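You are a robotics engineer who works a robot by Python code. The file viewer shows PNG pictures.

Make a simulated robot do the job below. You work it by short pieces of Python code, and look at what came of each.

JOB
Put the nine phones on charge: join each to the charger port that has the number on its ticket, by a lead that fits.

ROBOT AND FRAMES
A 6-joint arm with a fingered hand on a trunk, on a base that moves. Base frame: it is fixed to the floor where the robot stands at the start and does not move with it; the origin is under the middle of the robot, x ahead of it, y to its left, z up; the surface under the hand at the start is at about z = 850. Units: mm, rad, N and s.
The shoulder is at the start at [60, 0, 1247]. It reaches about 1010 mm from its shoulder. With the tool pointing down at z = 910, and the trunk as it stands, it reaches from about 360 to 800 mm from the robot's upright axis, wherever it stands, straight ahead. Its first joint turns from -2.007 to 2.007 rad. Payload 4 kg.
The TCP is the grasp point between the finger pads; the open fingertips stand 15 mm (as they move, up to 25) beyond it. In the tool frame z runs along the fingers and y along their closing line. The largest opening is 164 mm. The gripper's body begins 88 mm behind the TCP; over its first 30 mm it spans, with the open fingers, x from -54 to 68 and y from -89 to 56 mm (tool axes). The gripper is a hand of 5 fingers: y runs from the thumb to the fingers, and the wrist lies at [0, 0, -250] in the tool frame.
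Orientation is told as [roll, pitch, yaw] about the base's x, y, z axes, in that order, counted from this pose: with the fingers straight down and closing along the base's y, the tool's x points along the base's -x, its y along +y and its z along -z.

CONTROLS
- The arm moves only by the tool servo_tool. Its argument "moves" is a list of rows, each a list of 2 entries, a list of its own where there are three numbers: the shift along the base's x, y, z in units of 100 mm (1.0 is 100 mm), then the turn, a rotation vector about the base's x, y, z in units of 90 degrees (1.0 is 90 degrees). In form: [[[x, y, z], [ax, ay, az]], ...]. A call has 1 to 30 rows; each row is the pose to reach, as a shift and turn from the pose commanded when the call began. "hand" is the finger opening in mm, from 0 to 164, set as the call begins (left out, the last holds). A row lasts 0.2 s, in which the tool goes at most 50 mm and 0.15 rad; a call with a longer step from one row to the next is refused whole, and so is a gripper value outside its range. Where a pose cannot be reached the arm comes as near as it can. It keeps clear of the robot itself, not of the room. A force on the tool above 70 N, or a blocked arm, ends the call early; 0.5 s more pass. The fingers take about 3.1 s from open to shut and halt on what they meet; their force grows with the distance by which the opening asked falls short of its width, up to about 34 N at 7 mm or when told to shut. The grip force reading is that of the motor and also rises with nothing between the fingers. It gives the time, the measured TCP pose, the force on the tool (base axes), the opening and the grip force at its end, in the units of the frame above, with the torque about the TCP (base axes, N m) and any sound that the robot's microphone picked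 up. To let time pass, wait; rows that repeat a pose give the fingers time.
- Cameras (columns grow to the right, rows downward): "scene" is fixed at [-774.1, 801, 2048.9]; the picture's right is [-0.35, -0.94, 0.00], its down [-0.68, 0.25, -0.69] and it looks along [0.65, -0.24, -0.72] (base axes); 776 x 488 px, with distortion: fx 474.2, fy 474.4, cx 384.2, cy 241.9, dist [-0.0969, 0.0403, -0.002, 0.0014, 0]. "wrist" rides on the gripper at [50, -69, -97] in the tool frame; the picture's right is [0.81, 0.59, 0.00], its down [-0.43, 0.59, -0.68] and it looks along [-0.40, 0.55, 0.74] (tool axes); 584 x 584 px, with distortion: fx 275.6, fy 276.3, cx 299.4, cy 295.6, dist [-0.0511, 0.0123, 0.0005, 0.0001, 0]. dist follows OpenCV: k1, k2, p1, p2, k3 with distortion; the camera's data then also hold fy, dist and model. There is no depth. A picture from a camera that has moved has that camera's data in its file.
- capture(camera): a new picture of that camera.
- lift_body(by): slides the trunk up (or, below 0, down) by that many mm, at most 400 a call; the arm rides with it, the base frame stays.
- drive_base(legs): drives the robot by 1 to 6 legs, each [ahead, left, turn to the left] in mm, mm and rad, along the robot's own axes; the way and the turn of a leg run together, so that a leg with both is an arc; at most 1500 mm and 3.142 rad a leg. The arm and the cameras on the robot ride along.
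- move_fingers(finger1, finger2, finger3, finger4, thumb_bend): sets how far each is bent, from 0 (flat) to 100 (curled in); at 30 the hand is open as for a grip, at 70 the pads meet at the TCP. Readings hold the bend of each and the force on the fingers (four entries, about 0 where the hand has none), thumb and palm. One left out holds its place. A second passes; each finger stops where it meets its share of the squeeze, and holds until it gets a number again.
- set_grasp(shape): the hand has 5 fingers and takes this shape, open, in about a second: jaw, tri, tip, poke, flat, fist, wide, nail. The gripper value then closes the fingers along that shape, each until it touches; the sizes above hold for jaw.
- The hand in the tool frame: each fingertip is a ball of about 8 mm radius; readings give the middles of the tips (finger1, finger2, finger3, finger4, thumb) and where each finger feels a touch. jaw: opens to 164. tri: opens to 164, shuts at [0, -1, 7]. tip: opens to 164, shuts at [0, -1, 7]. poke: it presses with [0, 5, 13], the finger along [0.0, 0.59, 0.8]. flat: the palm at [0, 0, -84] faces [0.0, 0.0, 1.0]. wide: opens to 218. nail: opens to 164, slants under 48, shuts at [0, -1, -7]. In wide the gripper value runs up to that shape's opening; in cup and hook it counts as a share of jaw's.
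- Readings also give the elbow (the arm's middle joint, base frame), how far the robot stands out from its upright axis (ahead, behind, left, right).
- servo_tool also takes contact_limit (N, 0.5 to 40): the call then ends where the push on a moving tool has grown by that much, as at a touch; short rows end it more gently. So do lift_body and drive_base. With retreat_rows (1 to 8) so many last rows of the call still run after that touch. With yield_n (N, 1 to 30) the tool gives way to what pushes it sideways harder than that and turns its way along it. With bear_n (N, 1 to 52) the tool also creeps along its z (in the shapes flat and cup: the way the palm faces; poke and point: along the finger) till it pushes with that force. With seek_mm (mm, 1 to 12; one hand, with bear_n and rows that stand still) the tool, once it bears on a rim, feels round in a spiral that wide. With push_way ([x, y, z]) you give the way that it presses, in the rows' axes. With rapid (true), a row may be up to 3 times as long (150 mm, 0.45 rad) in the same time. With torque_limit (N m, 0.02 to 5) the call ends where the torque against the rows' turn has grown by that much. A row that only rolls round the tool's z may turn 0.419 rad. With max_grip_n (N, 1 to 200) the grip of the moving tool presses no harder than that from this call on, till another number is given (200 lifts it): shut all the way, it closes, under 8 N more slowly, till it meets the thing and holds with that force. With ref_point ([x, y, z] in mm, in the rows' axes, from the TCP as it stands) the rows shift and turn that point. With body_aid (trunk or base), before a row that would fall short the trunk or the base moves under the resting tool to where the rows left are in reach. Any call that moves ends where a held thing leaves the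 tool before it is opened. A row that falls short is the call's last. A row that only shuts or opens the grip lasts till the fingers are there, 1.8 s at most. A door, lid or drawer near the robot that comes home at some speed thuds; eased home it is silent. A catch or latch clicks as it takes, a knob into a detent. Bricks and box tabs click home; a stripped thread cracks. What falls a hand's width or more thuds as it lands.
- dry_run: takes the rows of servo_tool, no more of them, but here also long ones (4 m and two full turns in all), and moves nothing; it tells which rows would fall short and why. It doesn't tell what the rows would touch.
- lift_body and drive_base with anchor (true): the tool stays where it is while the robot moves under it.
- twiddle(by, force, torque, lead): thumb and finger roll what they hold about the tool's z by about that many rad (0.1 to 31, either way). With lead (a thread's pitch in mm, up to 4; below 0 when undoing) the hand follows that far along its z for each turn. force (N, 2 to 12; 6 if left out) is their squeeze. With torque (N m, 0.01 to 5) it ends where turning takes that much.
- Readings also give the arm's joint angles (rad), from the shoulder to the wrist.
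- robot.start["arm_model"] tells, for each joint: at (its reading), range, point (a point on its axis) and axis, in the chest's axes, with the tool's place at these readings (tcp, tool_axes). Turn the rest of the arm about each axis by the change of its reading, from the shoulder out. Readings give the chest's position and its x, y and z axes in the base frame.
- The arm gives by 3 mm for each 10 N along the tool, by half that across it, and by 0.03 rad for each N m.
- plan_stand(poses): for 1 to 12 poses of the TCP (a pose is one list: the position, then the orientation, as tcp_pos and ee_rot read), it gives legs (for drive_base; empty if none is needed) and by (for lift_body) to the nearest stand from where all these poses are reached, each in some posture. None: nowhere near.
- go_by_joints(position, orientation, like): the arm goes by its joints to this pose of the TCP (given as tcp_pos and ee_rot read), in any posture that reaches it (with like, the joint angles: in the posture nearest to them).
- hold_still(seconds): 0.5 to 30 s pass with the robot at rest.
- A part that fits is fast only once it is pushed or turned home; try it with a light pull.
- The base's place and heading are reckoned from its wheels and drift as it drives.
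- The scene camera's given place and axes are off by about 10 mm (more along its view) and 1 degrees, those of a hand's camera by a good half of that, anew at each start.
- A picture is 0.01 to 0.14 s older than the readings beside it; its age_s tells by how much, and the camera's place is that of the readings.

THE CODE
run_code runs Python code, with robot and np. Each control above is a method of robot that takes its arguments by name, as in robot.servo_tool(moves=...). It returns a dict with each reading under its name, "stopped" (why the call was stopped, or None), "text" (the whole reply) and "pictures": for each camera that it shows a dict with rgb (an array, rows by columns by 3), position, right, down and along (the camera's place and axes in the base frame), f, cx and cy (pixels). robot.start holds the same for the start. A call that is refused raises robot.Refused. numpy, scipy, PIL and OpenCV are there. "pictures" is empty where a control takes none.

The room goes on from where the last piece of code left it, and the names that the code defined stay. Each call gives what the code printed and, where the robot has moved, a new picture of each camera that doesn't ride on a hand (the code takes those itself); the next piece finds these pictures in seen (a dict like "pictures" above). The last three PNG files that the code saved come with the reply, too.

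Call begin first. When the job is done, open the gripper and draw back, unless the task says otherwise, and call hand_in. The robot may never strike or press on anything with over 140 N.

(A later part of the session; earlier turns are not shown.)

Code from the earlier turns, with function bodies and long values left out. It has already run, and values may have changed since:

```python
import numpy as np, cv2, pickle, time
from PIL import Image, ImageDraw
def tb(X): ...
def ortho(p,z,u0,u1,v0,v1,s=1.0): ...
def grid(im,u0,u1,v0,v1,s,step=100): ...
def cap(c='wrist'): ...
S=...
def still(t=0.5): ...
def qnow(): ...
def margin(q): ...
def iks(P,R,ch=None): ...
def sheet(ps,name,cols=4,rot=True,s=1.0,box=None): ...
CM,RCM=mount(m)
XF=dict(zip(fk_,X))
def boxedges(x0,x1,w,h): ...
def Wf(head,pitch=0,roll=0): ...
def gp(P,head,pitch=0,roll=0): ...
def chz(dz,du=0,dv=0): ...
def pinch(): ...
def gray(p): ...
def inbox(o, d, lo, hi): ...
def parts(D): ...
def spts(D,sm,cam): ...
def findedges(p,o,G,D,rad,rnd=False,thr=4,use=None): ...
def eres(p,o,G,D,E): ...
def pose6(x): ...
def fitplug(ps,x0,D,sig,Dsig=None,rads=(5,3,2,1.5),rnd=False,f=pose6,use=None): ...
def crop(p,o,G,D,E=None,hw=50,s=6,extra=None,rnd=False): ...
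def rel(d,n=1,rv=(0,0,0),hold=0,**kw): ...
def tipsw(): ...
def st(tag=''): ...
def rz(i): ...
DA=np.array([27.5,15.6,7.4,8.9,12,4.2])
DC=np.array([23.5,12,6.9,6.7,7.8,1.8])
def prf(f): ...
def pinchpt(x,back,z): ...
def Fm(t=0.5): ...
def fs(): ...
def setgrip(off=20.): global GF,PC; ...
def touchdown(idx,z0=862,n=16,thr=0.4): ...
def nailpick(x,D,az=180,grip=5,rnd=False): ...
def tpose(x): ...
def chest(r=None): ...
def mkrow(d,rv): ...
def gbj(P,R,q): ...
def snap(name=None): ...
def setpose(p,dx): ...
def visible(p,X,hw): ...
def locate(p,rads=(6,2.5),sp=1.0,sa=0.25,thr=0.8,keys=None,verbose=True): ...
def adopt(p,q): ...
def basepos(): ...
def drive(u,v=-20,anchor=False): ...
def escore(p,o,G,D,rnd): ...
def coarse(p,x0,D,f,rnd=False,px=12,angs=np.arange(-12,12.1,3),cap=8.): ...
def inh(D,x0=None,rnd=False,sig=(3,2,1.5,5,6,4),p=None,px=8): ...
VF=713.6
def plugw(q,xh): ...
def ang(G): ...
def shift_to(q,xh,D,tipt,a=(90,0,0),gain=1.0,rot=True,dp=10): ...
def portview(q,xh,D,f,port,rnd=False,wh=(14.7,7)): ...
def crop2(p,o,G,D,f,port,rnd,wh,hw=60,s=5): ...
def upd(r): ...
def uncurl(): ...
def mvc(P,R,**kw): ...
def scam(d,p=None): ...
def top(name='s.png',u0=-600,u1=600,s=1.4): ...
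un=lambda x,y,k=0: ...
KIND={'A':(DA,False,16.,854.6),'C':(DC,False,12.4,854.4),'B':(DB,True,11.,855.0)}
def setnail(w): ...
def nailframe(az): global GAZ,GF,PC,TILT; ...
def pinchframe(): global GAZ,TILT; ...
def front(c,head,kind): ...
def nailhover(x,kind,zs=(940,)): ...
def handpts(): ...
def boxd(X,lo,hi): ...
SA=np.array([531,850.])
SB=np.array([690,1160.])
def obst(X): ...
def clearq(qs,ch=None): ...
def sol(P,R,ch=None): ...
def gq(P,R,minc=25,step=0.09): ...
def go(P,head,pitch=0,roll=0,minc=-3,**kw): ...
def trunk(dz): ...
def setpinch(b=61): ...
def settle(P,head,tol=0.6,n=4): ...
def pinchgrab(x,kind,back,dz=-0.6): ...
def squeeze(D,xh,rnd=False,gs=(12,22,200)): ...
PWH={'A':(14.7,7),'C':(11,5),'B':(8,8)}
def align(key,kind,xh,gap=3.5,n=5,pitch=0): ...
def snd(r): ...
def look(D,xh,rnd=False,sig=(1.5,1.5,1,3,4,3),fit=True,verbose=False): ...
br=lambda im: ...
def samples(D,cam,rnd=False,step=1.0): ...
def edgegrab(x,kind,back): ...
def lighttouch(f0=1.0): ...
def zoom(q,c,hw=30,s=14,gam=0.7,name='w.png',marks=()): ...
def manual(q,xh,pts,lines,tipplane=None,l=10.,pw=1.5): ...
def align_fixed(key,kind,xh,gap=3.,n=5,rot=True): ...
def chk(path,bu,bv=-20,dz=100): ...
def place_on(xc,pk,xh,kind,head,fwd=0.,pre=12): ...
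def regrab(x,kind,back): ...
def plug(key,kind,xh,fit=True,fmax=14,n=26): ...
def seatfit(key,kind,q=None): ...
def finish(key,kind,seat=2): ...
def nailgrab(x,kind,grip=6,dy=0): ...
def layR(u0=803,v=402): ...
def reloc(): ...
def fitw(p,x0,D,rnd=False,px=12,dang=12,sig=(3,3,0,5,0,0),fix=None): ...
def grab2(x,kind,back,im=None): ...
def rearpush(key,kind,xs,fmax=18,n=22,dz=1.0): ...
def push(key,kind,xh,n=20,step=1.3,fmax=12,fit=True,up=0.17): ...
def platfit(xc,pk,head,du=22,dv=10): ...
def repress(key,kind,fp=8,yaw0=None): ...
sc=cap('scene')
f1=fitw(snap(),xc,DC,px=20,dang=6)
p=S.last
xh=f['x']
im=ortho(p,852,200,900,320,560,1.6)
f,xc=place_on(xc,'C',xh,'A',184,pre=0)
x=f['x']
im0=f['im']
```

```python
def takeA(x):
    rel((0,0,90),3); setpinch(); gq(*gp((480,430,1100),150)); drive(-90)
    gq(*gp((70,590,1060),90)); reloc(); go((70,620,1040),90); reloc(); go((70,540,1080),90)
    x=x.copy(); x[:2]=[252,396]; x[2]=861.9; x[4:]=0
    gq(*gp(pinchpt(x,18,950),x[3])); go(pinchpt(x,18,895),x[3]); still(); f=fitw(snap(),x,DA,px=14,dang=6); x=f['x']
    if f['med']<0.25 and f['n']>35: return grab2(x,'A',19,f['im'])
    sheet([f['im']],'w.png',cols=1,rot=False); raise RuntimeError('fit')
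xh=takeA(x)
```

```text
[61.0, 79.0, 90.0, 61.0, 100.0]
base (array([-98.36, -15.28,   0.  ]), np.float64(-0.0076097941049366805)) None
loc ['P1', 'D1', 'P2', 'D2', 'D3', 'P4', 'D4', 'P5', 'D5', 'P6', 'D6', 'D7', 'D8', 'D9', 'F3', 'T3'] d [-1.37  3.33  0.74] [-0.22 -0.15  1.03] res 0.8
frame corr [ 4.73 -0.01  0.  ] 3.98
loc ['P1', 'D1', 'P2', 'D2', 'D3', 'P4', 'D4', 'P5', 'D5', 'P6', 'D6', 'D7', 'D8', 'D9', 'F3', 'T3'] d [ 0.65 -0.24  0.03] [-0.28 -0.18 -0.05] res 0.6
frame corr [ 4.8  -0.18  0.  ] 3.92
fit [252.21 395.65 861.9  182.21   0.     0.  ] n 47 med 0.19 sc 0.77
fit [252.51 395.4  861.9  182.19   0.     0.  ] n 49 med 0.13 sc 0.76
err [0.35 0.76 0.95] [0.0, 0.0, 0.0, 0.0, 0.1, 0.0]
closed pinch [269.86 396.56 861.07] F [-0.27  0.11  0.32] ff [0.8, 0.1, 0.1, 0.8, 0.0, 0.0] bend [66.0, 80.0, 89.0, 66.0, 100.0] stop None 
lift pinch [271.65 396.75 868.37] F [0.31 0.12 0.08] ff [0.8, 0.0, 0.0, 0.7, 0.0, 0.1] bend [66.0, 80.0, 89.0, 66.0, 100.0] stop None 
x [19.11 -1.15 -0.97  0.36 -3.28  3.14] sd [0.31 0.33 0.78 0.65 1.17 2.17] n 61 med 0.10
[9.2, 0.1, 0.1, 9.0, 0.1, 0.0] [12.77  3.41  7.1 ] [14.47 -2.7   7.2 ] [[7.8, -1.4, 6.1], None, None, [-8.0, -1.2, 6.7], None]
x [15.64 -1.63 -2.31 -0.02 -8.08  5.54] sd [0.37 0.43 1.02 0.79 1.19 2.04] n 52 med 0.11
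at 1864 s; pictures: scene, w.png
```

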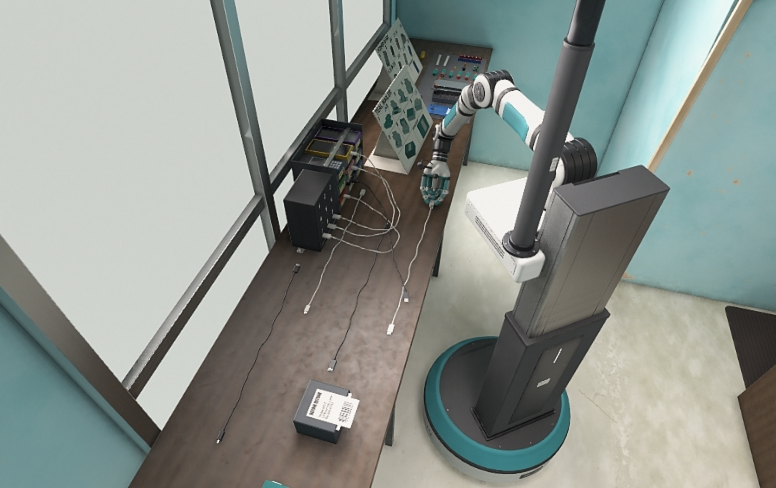

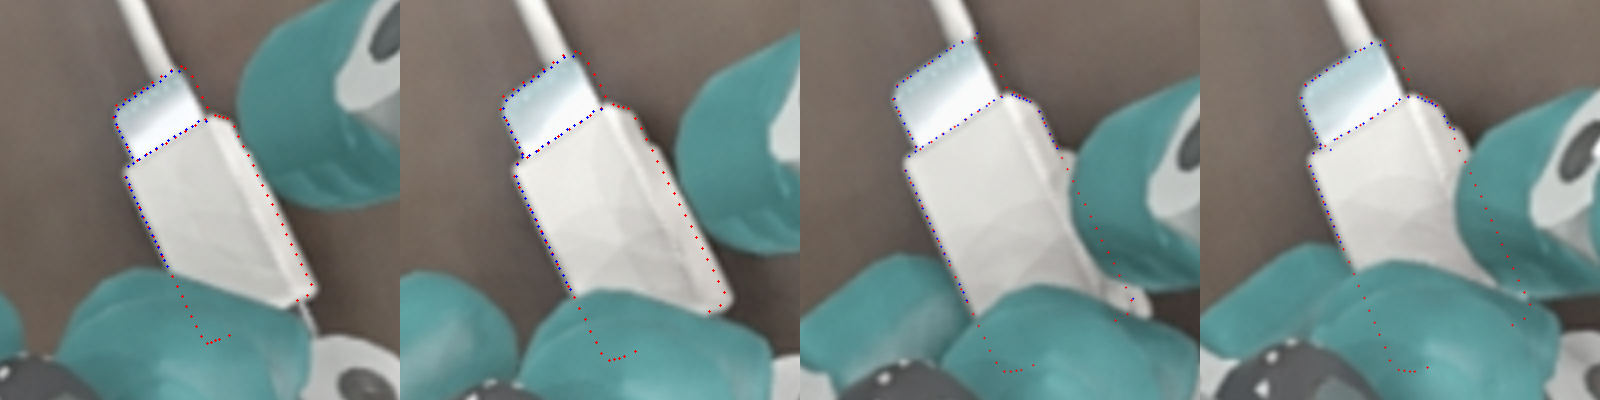

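```python
def push(key,kind,xh,n=20,step=1.3,fmax=12,fit=True,up=0.17):
    D,rnd=KIND[kind][:2]; port=XF[key]; outs=[]; S.snap=False; S.log=[]; F=0; hi=0; du=0; dz=up
    for k in range(n):
        act=2<F<11.8
        rel((du if act else 0,step,dz if act else 0),2,hold=1)
        q,xh,tip,G,f=look(D,xh,rnd,fit=fit); outs.append(crop2(q,*plugw(q,xh),D,f,port,rnd,PWH[kind],hw=45,s=5)); F=-tb(S.r['mean force'])[1]; S.log.append((tip,F))
        du=0; dz=up
        if fit and f['n']>=27:
            a=ang(G); du=float(np.clip(0.12*(90-a[0]),-0.4,0.4)); dz=float(np.clip(0.06*a[1]+0.12,-0.1,0.4))
        ff=S.r['finger forces']; hi+=F>11.3
        if S.snap or F>fmax or hi>=4 or max(ff[1],ff[2],ff[4],ff[5])>1.5 or min(ff[0],ff[3])<3: break
        if fit and F>4.0 and tip[1]<VF+0.5: print('on rim?'); break
    return xh,outs
def toport(key,xh,bu,pitch=0):
    port=XF[key]; u,z=port[0],port[2]
    go((272,398,1020),180); go((140,440,1050),160); drive(bu); 
    go((u+10,530,z+90),115); go((u,620,z+35),90); reloc(); go((u,665,z+3),90); reloc(); f=inh(DA,xh); xh=f['x']
    q,xh,im=align(key,'A',xh,pitch=pitch); print(qnow())
    sheet([im],'w.png',cols=1,rot=False); return xh
xh=toport('P5',xh,-170,pitch=-3)
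```

```text
base (array([-175.57,  -19.33,    0.  ]), np.float64(0.001447839109464763)) None
loc ['P1', 'D1', 'P2', 'P4', 'D4', 'P5', 'D5', 'P6', 'D7', 'D8', 'D9'] d [-0.19 -1.14  0.71] [-0.22 -0.07 -0.01] res 0.9
frame corr [ 4.53 -1.32  0.  ] 3.91
loc ['P2', 'D2', 'P4', 'D4', 'P5', 'D5', 'D6', 'D7', 'D8', 'D9'] d [-0.31  0.93  0.4 ] [-0.23 -0.13  0.03] res 0.6
frame corr [ 4.57 -0.39  0.  ] 3.94
x [16.47 -1.07 -2.6   0.3  -7.38  4.24] sd [0.33 0.35 0.89 0.87 1.43 2.34] n 54 med 0.10
loc ['P2', 'D2', 'P4', 'D4', 'P5', 'D5', 'D6', 'D7', 'D8', 'D9'] d [0.04 0.01 0.37] [-0.18 -0.11  0.  ] res 0.6
tip [  8.46 690.11 959.74] ang [90. -8.  4.] xh [16.5 -1.  -2.7  0.2 -7.2  3.8] nf 10 n 58 F [ 0.4  0.1 -0.1] ff 8.8 8.9 0.1
tip [  7.84 702.19 958.67] ang [90. -5.  0.] xh [16.5 -0.9 -2.9  0.5 -8.9  4.2] nf 9 n 62 F [ 0.2 -0.4 -0. ] ff 8.9 8.9 0.1
tip [  8.13 709.96 960.32] ang [89. -1. -2.] xh [16.6 -1.2 -2.4 -0.6 -5.4  2.4] nf 7 n 64 F [-0.   0.1  0.1] ff 9.0 9.0 0.1
tip [  7.44 710.21 958.23] ang [89. -2. -2.] xh [16.6 -1.  -2.9 -0.4 -6.7  2. ] nf 7 n 62 F [ 0.3 -0.1 -0.1] ff 8.9 8.9 0.1
tip [  7.99 710.1  958.76] ang [90. -2. -1.] xh [16.7 -0.9 -3.1 -0.8 -5.5  1.7] nf 7 n 64 F [0.  0.1 0.1] ff 8.8 8.9 0.1
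[-0.68  0.99  1.78  2.74  0.41  0.15]
at 1881 s; pictures: scene, w.png
```

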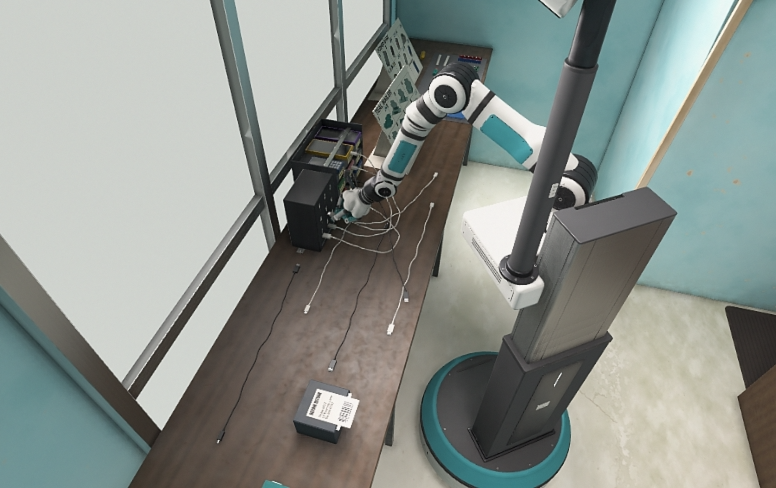

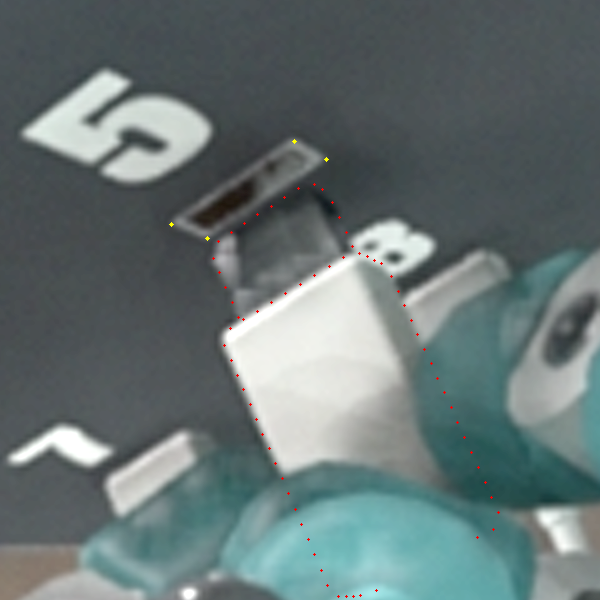

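```python
rel((-0.2,0.8,0.4),1,hold=1); xh=plug('P5','A',xh)
```

```text
tip [  8.05 712.33 959.12] ang [90. -3.  0.] xh [16.7 -0.8 -3.3 -0.3 -6.8  2.5] nf 7 n 59 F [-0.3  0.6  0.1] ff 8.9 8.9 0.1
tip [  7.59 713.66 958.76] ang [90. -4. -1.] xh [16.6 -0.6 -3.8 -0.1 -7.3  1.1] nf 7 n 49 F [-0.4 -0.5 -0.5] ff 8.9 9.1 0.1
tip [  7.58 714.59 958.23] ang [90. -2. -2.] xh [16.5 -0.5 -4.  -0.7 -5.9  0.1] nf 7 n 50 F [ 0.1 -1.5 -0.6] ff 9.2 9.2 0.0
tip [  7.65 715.05 958.42] ang [89. -2. -3.] xh [16.3 -0.6 -4.4 -1.7 -5.2 -1.1] nf 7 n 48 F [-0.5 -1.9 -0.8] ff 9.2 9.3 0.1
tip [  7.56 715.5  958.14] ang [89.  0. -4.] xh [16.2 -0.3 -4.5 -1.8 -3.7 -2.2] nf 7 n 44 F [-0.5 -2.2 -0.2] ff 9.3 9.4 0.1
tip [  7.57 716.21 957.97] ang [89.  0. -4.] xh [15.6 -0.4 -4.4 -1.8 -3.3 -2. ] nf 8 n 46 F [-0.1 -3.3  0.3] ff 9.6 9.7 0.1
tip [  7.59 716.23 958.22] ang [88.  1. -4.] xh [15.1 -0.5 -4.3 -2.  -2.7 -1.7] nf 7 n 45 F [-0.5 -4.3 -0.1] ff 9.6 9.5 0.1
tip [  7.5  716.48 958.05] ang [88.  1. -4.] xh [14.2 -0.4 -4.4 -2.1 -2.5 -1.9] nf 7 n 43 F [-0.7 -6.  -0.2] ff 9.8 9.9 0.1
tip [  7.38 716.62 957.73] ang [89.  1. -4.] xh [13.7 -0.1 -4.5 -1.8 -2.1 -1.6] nf 7 n 41 F [-1.3 -6.5  0.2] ff 9.6 10.3 0.1
tip [  7.37 716.7  957.97] ang [89.  3. -4.] xh [13.4  0.  -4.2 -1.4 -0.3 -1.7] nf 7 n 42 F [-1.  -6.8  0.4] ff 9.7 10.5 0.1
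tip [  7.47 717.43 958.62] ang [89.  3. -5.] xh [12.5  0.1 -4.6 -1.1 -0.5 -2.9] nf 7 n 38 F [-1.5 -8.2  0.2] ff 10.2 10.9 0.0
tip [  7.33 717.79 958.53] ang [90.  4. -5.] xh [12.   0.3 -4.6 -0.2  0.7 -3.2] nf 7 n 39 F [-1.  -9.1 -0.1] ff 10.2 11.1 0.1
tip [  7.41 718.09 958.83] ang [91.  4. -6.] xh [11.4  0.2 -4.7 -0.1  1.1 -3.4] nf 7 n 38 F [ -1.1 -10.1  -0. ] ff 10.5 11.1 0.1
tip [  7.41 718.24 958.64] ang [90.  3. -6.] xh [10.9  0.1 -4.9 -0.1 -0.2 -3.7] nf 7 n 36 F [ -0.5 -10.6  -0.2] ff 10.6 11.1 0.1
tip [  7.38 718.43 958.79] ang [91.  3. -6.] xh [10.7  0.  -5.   0.   0.2 -3.6] nf 7 n 37 F [ -0.7 -10.7  -0. ] ff 10.9 11.2 0.1
tip [  7.37 718.72 958.52] ang [91.  3. -6.] xh [ 9.8  0.3 -5.1  0.5  0.1 -4.1] nf 7 n 35 F [ -1.5 -11.4  -0.1] ff 10.5 11.6 0.1
tip [  7.36 718.78 958.49] ang [91.  3. -6.] xh [ 9.  -0.  -5.1  0.3  0.1 -3.9] nf 7 n 37 F [ -0.8 -12.1  -0. ] ff 11.1 11.3 0.1
   SOUND ['heard: snap']
tip [  7.28 721.98 958.9 ] ang [90.  3. -6.] xh [ 8.1 -0.1 -5.3 -0.2 -0.5 -3.8] nf 5 n 31 F [-1.1 -8.9 -0.5] ff 10.8 11.1 0.1
SNAP True
seat [-0.87 -9.35 -0.08] [10.7, 0.0, 0.0, 11.3, 0.1, 0.0]
pull [-0.23  1.25 -2.81] [9.4, 0.1, 0.0, 9.7, 0.1, 0.0]
before release [-1.4  -2.13 -1.83]
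P5 seated [  7.49 713.91 959.28  89.9   -1.87  -2.06] n 62 med 0.08
at 1923 s; pictures: scene, w2.png, s.png
```

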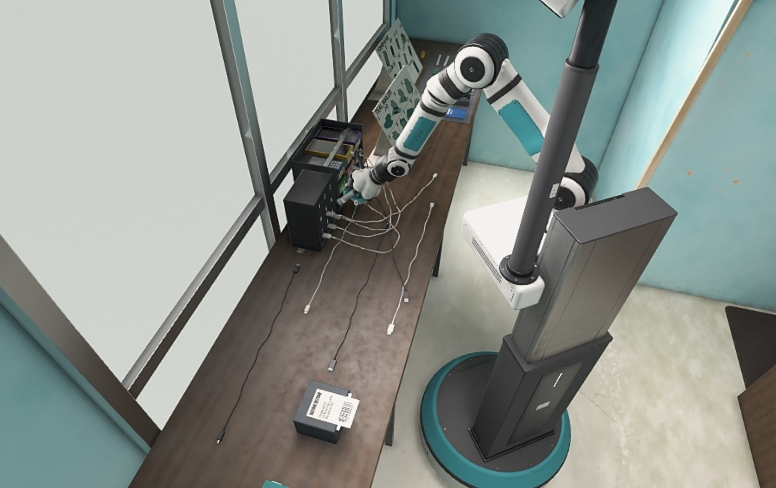

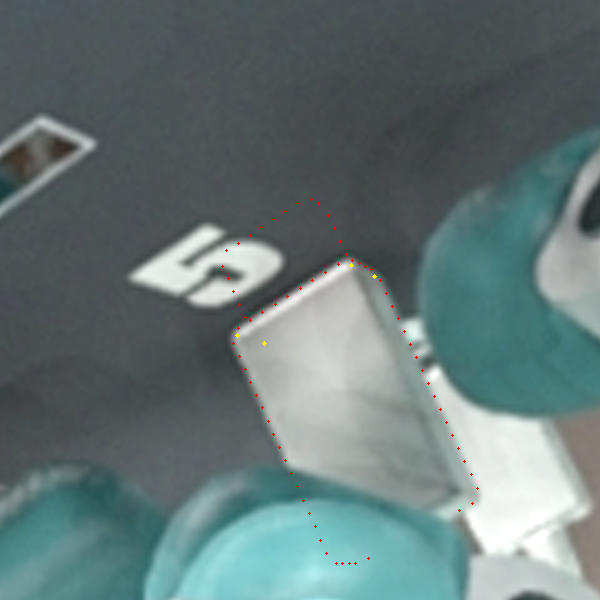

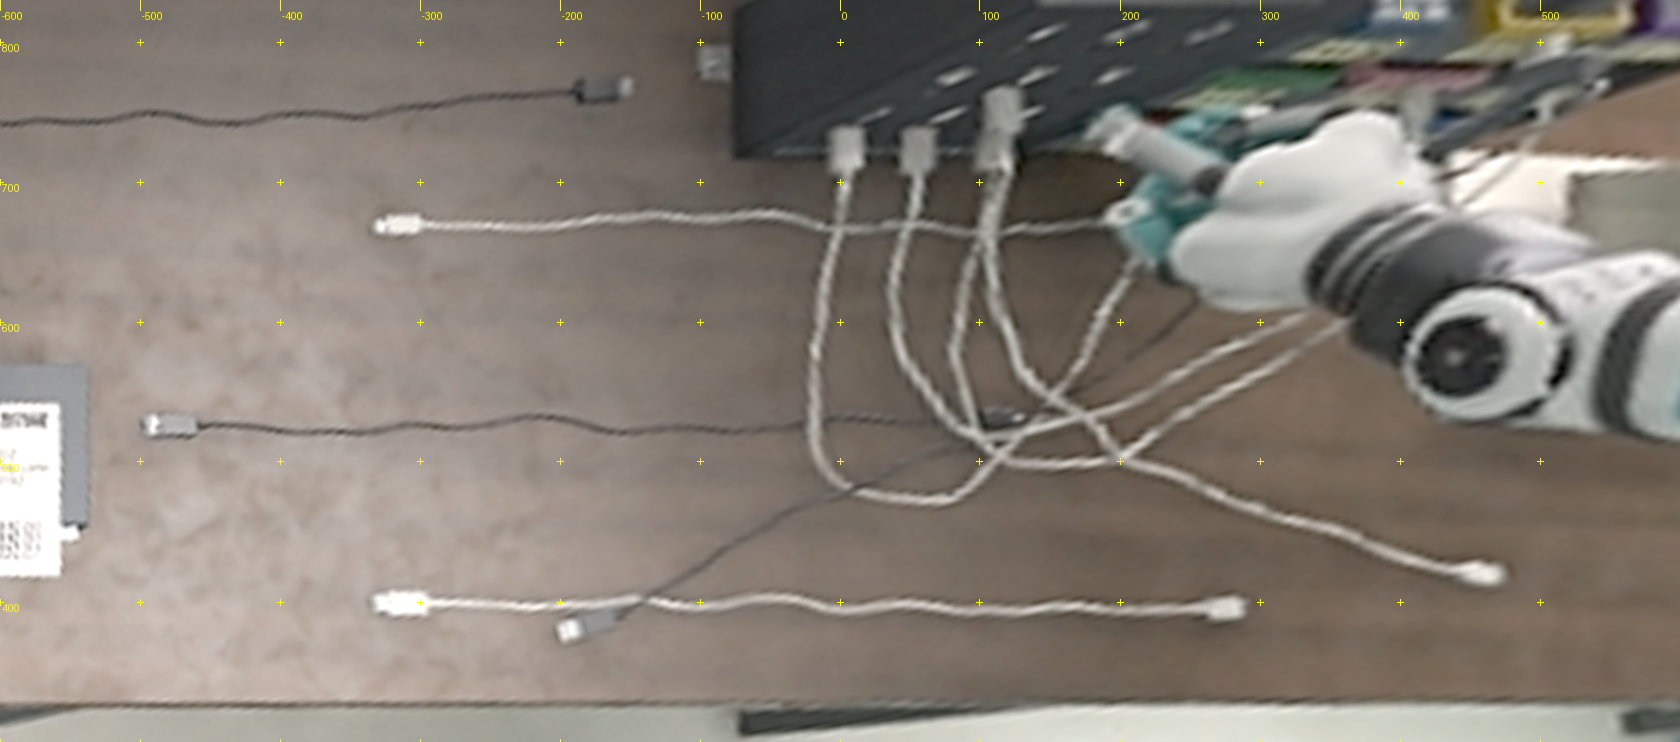

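```python
def chk2(path,bu,bv=-20,dz=100):
    b=basepos()[0]; ch=chz(1246+dz-S.r['chest position'][2],bu-b[0],bv-b[1])
    for a in path:
        c=[q for q in iks(*gp(*a),ch) if q[4]>0]
        print(a,np.round(c[0],2) if c else None,round(margin(c[0]),2) if c else None,{k:v for k,v in clearq(c[:1],ch).items() if k in('sign','rack')} if c else None)
for bu in (520,):
    chk2([((300,560,1000),90),((335,620,960),90),((335,650,930),90),((340,675,910),90),((361,678,903),90),((361,690,903),90),((361,708,903),90),((361,678,968),90),((361,708,968),90),((361,678,1033),90),((361,708,1033),90)],bu)
print(SA,SB,CM)
```

```text
((300, 560, 1000), 90) [-1.56  0.82  1.97 -2.11  0.45 -0.48] 0.39 {'rack': 142.0, 'sign': 97.0}
((335, 620, 960), 90) [-1.44  0.96  1.81 -2.26  0.41 -0.45] 0.52 {'rack': 82.0, 'sign': 33.0}
((335, 650, 930), 90) [-1.41  1.07  1.68 -2.25  0.38 -0.49] 0.55 {'rack': 52.0, 'sign': 30.0}
((340, 675, 910), 90) [-1.38  1.15  1.57 -2.23  0.35 -0.53] 0.58 {'rack': 27.0, 'sign': 33.0}
((361, 678, 903), 90) [-1.34  1.16  1.58 -2.34  0.36 -0.46] 0.53 {'rack': 24.0, 'sign': 17.0}
((361, 690, 903), 90) [-1.33  1.17  1.54 -2.3   0.33 -0.51] 0.57 {'rack': 12.0, 'sign': 16.0}
((361, 708, 903), 90) [-1.32  1.2   1.47 -2.22  0.3  -0.6 ] 0.63 {'rack': -6.0, 'sign': 22.0}
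((361, 678, 968), 90) [-1.34  1.    1.68 -2.2   0.32 -0.6 ] 0.61 {'rack': 24.0, 'sign': 4.0}
((361, 708, 968), 90) [-1.32  1.04  1.57 -2.06  0.27 -0.76] 0.63 {'rack': -6.0, 'sign': 18.0}
((361, 678, 1033), 90) [-1.34  0.85  1.75 -1.97  0.28 -0.85] 0.61 {'rack': 24.0, 'sign': 11.0}
((361, 708, 1033), 90) [-1.32  0.89  1.64 -1.79  0.25 -1.05] 0.63 {'rack': -6.0, 'sign': 4.0}
[531. 850.] [ 690. 1160.] [ 47.19 -65.04 -96.32]
at 1923 s; pictures: none, as the robot has not moved
```

```python
def toright(c,head,bu=420):
    go((pinch()[0],560,1100),90); gq(*gp((basepos()[0][0]-140,490,1120),70)); drive(bu)
    gq(*gp((200,590,1110),90)); reloc(); go((200,620,1100),90); reloc(); go((220,490,1130),90)
    setnail(12.4); nailframe(180)
    gq(*gp((c[0],c[1],970),head)); x=front(c,head,'C'); f=nailhover(x,'C',zs=()); sheet([f['im']],'w2.png',cols=1,rot=False); return f
f=toright((455,420),-5); x=f['x']; assert f['med']<0.2 and f['n']>35
xh,ims=nailgrab(x,'C')
for P,h in [((400,420,950),-8),((250,430,1060),-10),((10,480,1130),-30),((0,440,1090),-30),((55,392,1015),-15),((155,387,940),5),((258,396,895),10)]: go(P,h,dp=25)
f1=platfit(np.array([278,397,854.4,2,0,0]),'C',10,du=5,dv=-25); top(); print(S.r['finger forces'])
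```

```text
base (array([417.88, -12.89,   0.  ]), np.float64(-0.002171150321103793)) None
loc ['D3', 'F6', 'T6', 'F3', 'T3', 'T5'] d [-2.84 -6.86  0.12] [-0.15 -0.09  0.46] res 1.0
frame corr [ 6.42 -8.82  0.  ] 4.4
loc ['D1', 'D2', 'D3', 'D4', 'D5', 'D6', 'D8', 'D9', 'T6', 'F3', 'T3', 'F4', 'T4', 'T5'] d [ 0.92  1.94 -0.29] [-0.22 -0.17 -0.02] res 1.7
frame corr [ 7.18 -6.83  0.  ] 4.39
fit [460.64 418.88 854.4   -9.6    0.     0.  ] n 56 med 0.09 sc 0.80
fit [461.33 419.46 854.4   -9.36   0.     0.  ] n 39 med 0.09 sc 0.53
f1,f4 [[332.0, 406.0, 869.0], [554.0, 371.0, 868.0]]
down [448.65 422.74 857.51] [0.0, 0.7, 0.2, 0.0, 0.2, 0.0]
grip 12.8 [3.0, 2.5, 2.3, 3.1, 5.2, 0.0]
up 12.7 [0.0, 2.7, 2.8, 0.1, 5.9, 0.0] None
x [12.01  0.94 -2.76  3.02 -2.22  1.79] sd [0.4  0.43 0.58 1.   1.01 2.43] n 27 med 0.14
fit [272.57 395.72 854.4    0.33   0.     0.  ] n 55 med 0.27 sc 0.49
[0.0, 2.6, 2.6, 0.0, 5.6, 0.0]
at 1994 s; pictures: scene, w2.png, w.png, s.png
```

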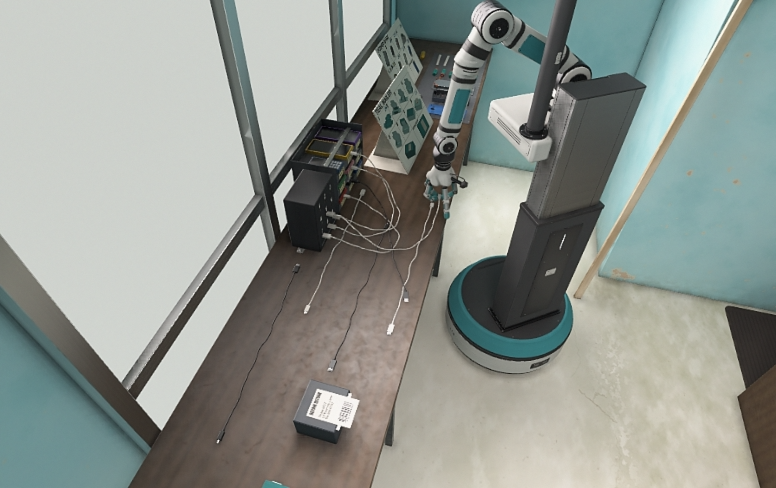

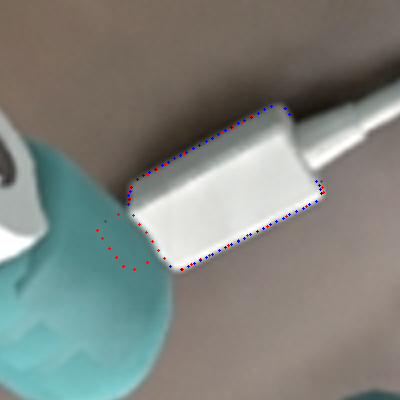

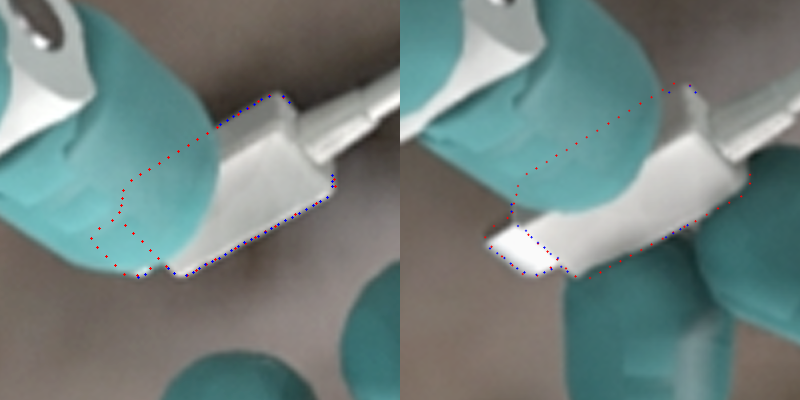

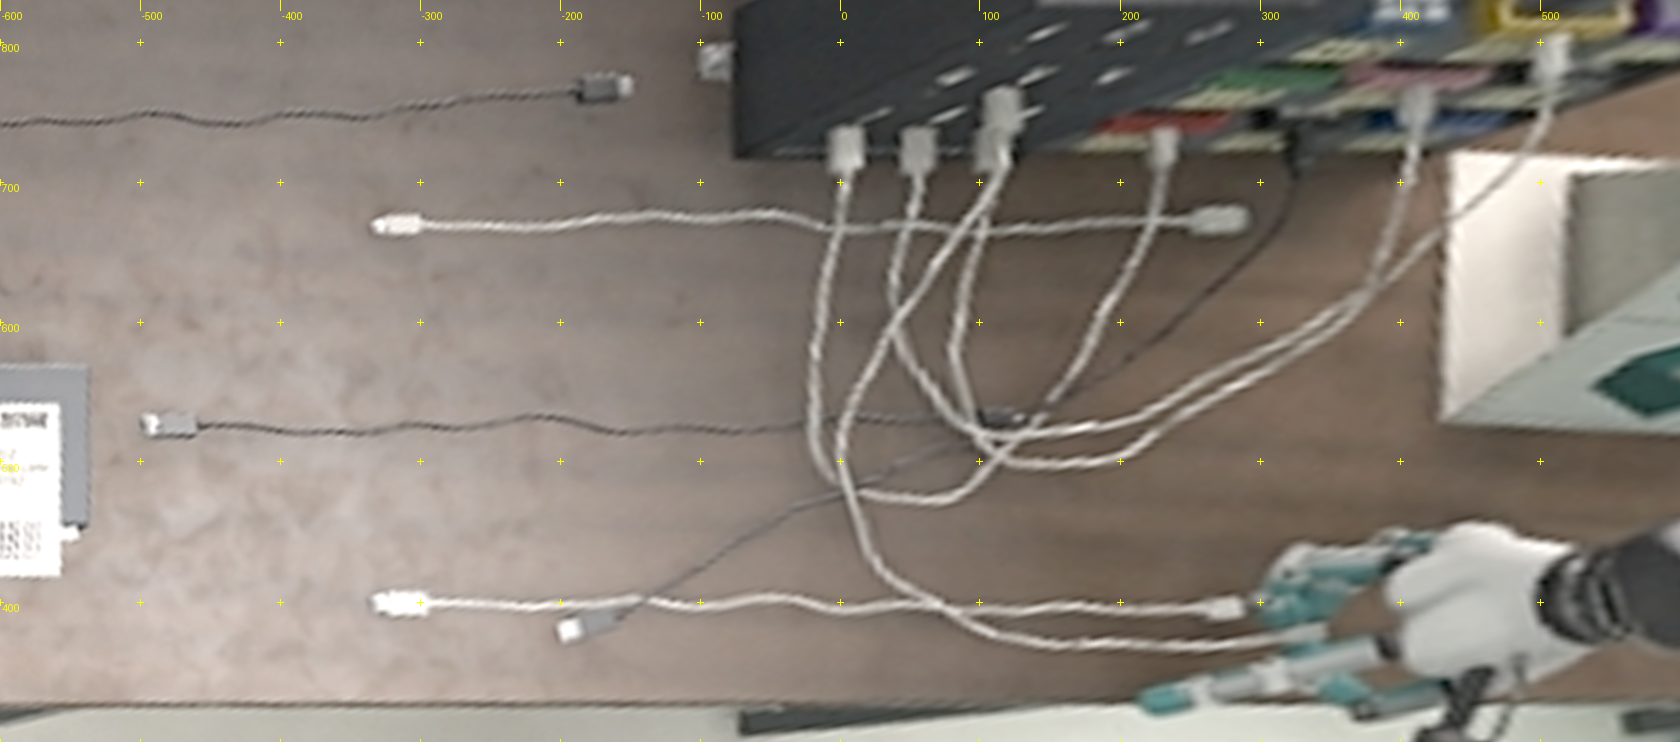

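```python
f1=platfit(np.array([277,396,854.4,2,0,0]),'C',10,du=18,dv=6); xc=f1['x']; assert f1['med']<0.2 and f1['n']>45
f,xc=place_on(xc,'C',[11.9,0.4,-3,0,0,0],'C',11,pre=14); x=f['x']
sheet([f1['im'],f['im']],'w.png',cols=2,rot=False); sheet([S.last],'w2.png',cols=1,s=1.2)
```

```text
fit [278.27 396.67 854.4    1.88   0.     0.  ] n 80 med 0.11 sc 0.94
fit [277.89 395.98 854.4    1.02   0.     0.  ] n 31 med 0.07 sc 0.45
placed at [265.99 395.62 865.  ] want z 864.3000000000001 True
fit [278.15 398.93 861.2   13.64  -0.9   -0.48] n 48 med 0.09 sc 0.45
at 2004 s; pictures: scene, w.png, w2.png
```

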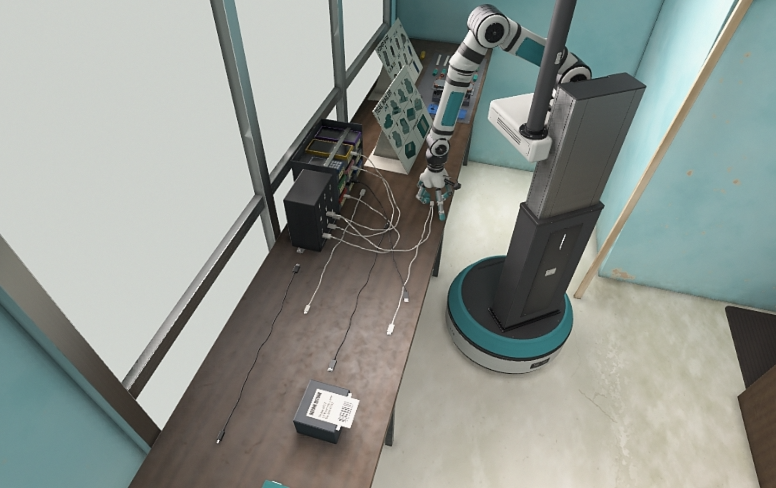

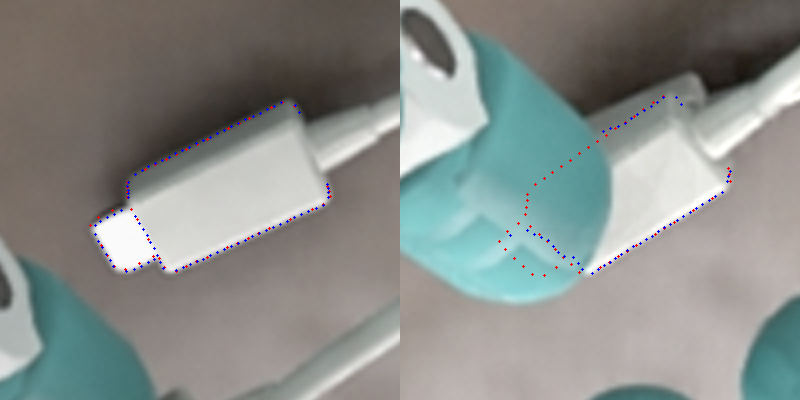

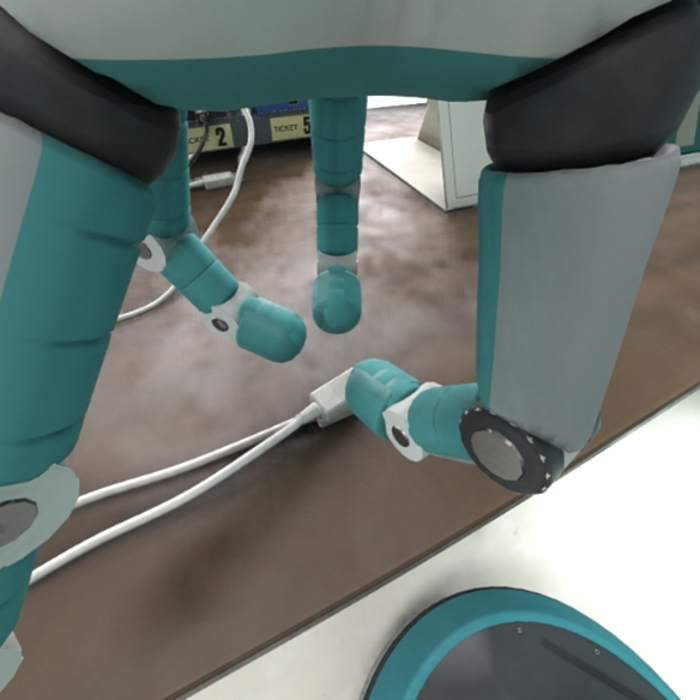

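```python
x[2]=861.7; x[4:]=0; xh=regrab(x,'C',19)
assert min(S.r['finger forces'][0],S.r['finger forces'][3])>6
go((262,400,980),15); go((230,470,990),55); drive(525); print(pinch())
go((335,540,985),90,minc=20); go((338,610,960),90,minc=20); reloc(); go((345,655,925),90,minc=15,dp=15); reloc()
sc=cap('scene'); Image.fromarray(sc['rgb'][60:260,300:500]).resize((900,900),Image.BICUBIC).save('s.png'); sheet([S.last],'w2.png',cols=1,s=1.4)
```

```text
[61.0, 80.0, 90.0, 61.0, 100.0]
[-1.78  0.98  1.79 -0.71  0.94 -0.38]
fit [278.25 398.94 861.7   13.83   0.     0.  ] n 44 med 0.17 sc 0.66
fit [277.94 397.95 861.7   14.3    0.     0.  ] n 63 med 0.23 sc 0.70
err [ 0.21 -0.39  1.37] [0.0, 0.0, 0.0, 0.0, 0.0, 0.1]
closed pinch [259.48 394.04 861.6 ] F [0.34 0.31 0.32] ff [2.0, 0.1, 0.0, 2.1, 0.1, 0.0] bend [68.0, 80.0, 89.0, 67.0, 100.0] stop None 
lift pinch [260.37 393.61 869.4 ] F [ 0.11  0.04 -0.07] ff [2.0, 0.0, 0.0, 1.9, 0.0, 0.1] bend [68.0, 80.0, 89.0, 67.0, 100.0] stop None 
x [17.23 -0.37  0.66  1.21  2.6   0.43] sd [0.37 0.41 0.99 0.86 1.47 2.6 ] n 48 med 0.17
[11.0, 0.0, 0.0, 11.0, 0.0, 0.0] [11.69  2.54  6.5 ] [11.47 -2.89  5.9 ] [[6.0, -1.2, 4.5], None, None, [-7.4, -1.1, 6.0], None]
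x [13.94 -1.8   0.81 -2.75  0.47  3.01] sd [0.38 0.43 1.07 0.99 1.67 2.72] n 44 med 0.13
base (array([521.08, -18.96,   0.  ]), np.float64(-0.0004028207373203557)) None
[339.15 467.5  991.1 ]
loc ['D8', 'D9', 'T3', 'T9', 'T2', 'F5', 'T5'] d [-1.07 -1.24  0.8 ] [-0.24 -0.14  0.05] res 0.5
frame corr [ 6.64 -8.35  0.  ] 4.44
loc ['D9', 'T3', 'T9', 'T4', 'T7', 'T2', 'F5', 'T5'] d [ 0.29 -0.34 -0.08] [-0.26 -0.17 -0.04] res 0.6
frame corr [ 6.5  -8.48  0.  ] 4.4
at 2059 s; pictures: scene, w.png, s.png, w2.png
```

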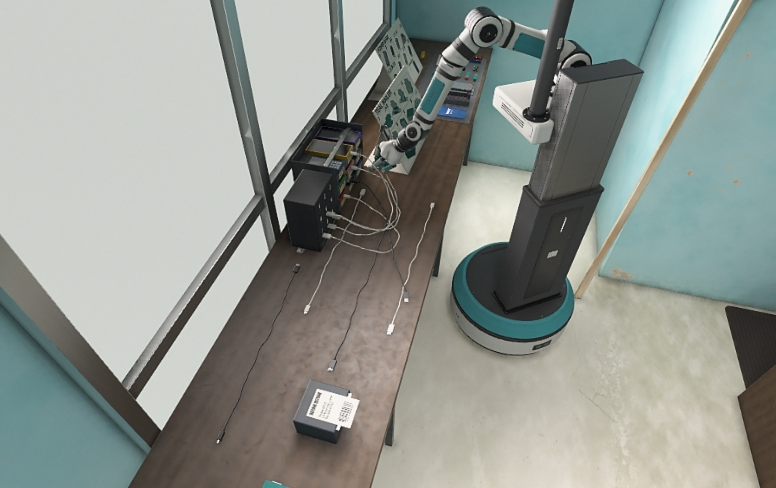

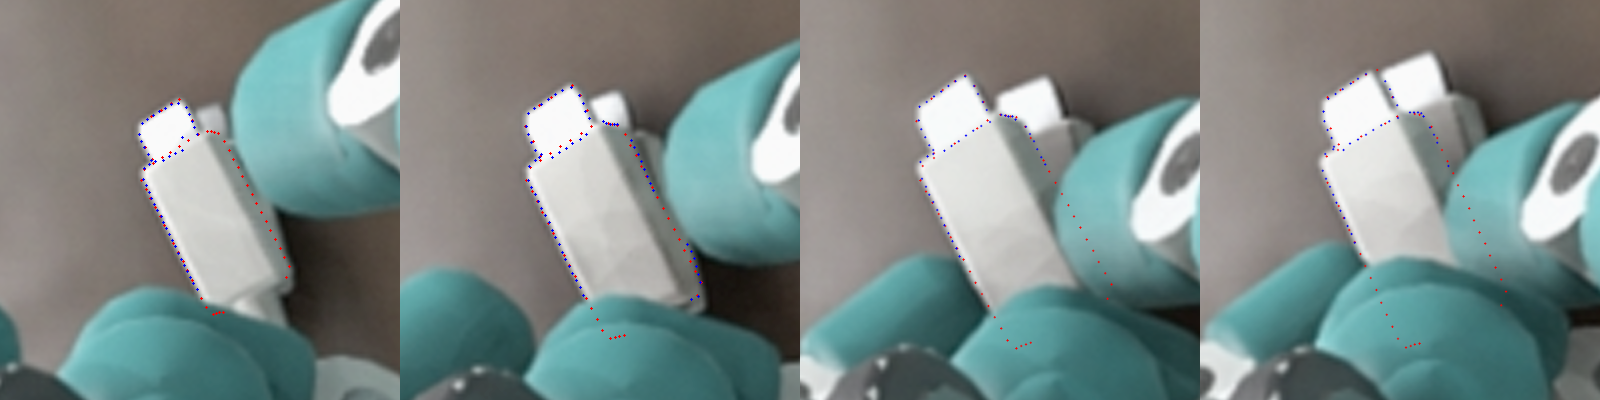

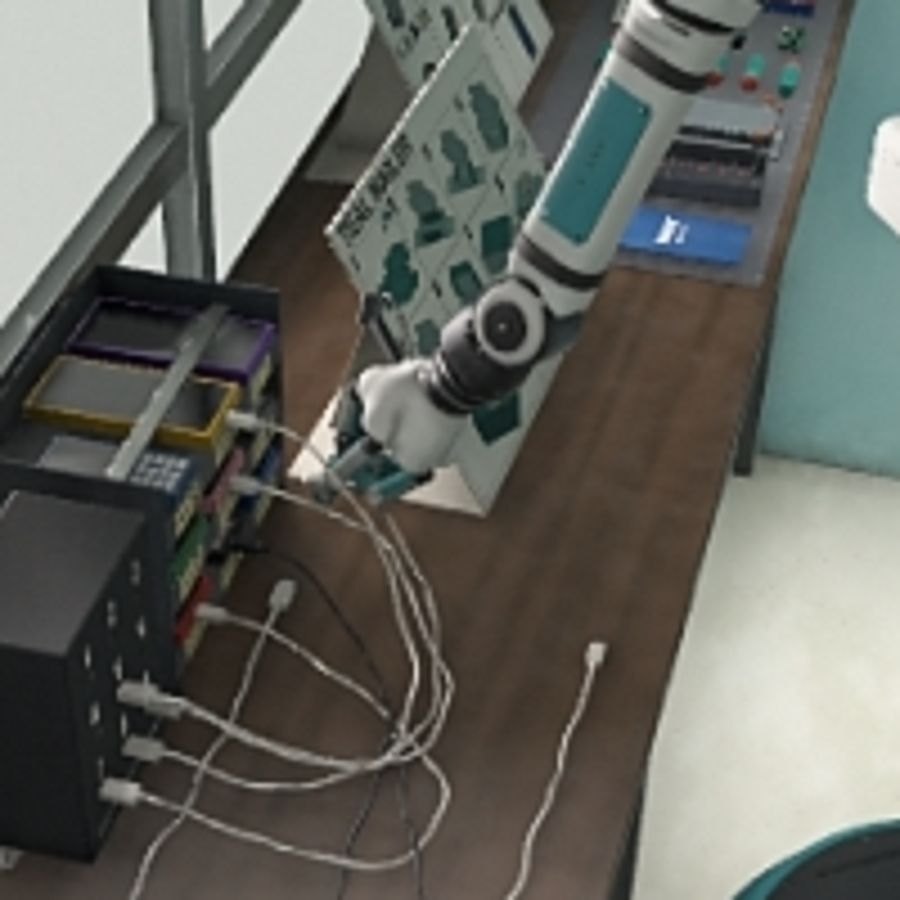

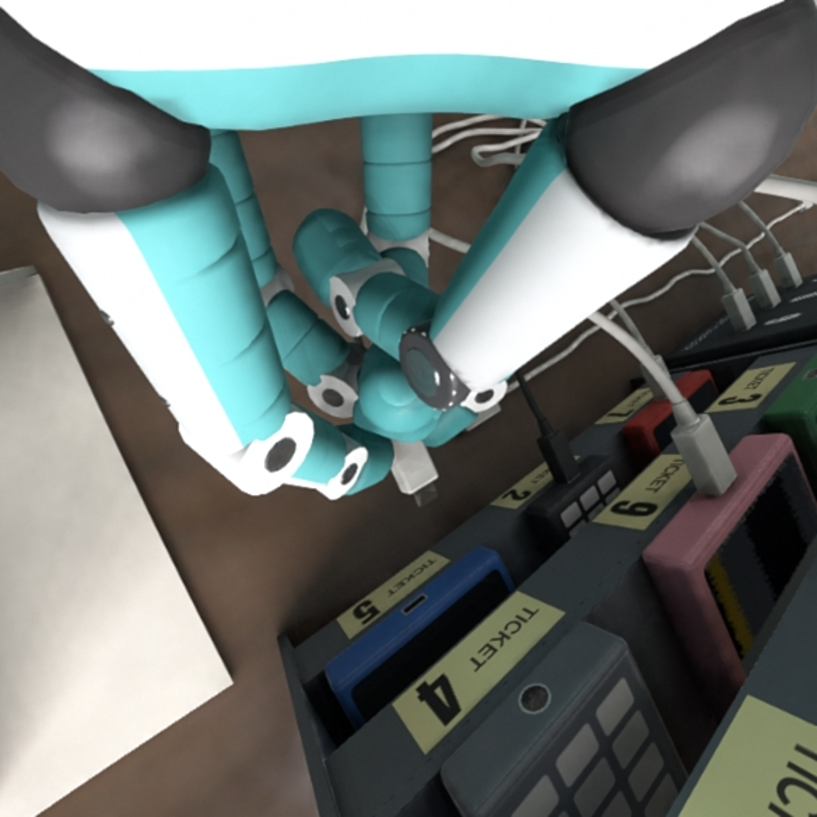

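```python
r=go((350,674,906),90,minc=10,dp=5,contact_limit=3); print(r['stopped']); r=go((359,678,903),90,minc=8,dp=4,contact_limit=3); print(r['stopped'])
reloc(); f=inh(DC,xh,sig=(3,2,1.5,5,8,4)); xh=f['x']
q,xh,im=align('F5','C',xh); print(clearq([qnow()]))
sheet([im],'w2.png',cols=1,rot=False)
```

```text
None
None
loc ['T9', 'T4', 'T7', 'T2', 'F5', 'T5'] d [-0.45 -0.41  0.76] [-0.2  -0.05  0.05] res 0.4
frame corr [ 6.6  -9.17  0.  ] 4.45
x [14.85 -1.32 -0.32 -0.24 -3.02  4.54] sd [0.39 0.42 1.08 1.09 2.54 2.37] n 45 med 0.07
loc ['T9', 'T4', 'T7', 'T2', 'F5', 'T5'] d [-0.01 -0.01  0.73] [-0.14 -0.05  0.01] res 0.5
tip [359.56 698.54 902.62] ang [90. -3.  4.] xh [14.9 -1.2 -0.6 -0.3 -3.   4.5] nf 6 n 44 F [ 0.5 -0.2 -0.1] ff 11.3 11.1 0.1
tip [361.56 700.76 902.48] ang [90. -1. -0.] xh [15.  -1.2 -0.8 -0.3 -3.6  4.6] nf 6 n 43 F [-0.5  0.2 -0.2] ff 11.1 11.1 0.1
tip [360.41 709.94 901.79] ang [90. -3.  0.] xh [14.8 -1.1 -1.   0.2 -6.   4.8] nf 6 n 47 F [ 0.   0.1 -0.3] ff 11.1 11.2 0.0
tip [360.81 710.68 903.38] ang [90. -2.  0.] xh [14.8 -1.1 -1.2  0.3 -7.2  5.2] nf 6 n 41 F [-0.1  0.2  0.4] ff 11.3 11.2 0.1
{'rack': 20.0, 'sign': 25.0, 'printer': 865.0, 'table': 42.0, 'window': 207.0}
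at 2067 s; pictures: scene, w2.png
```

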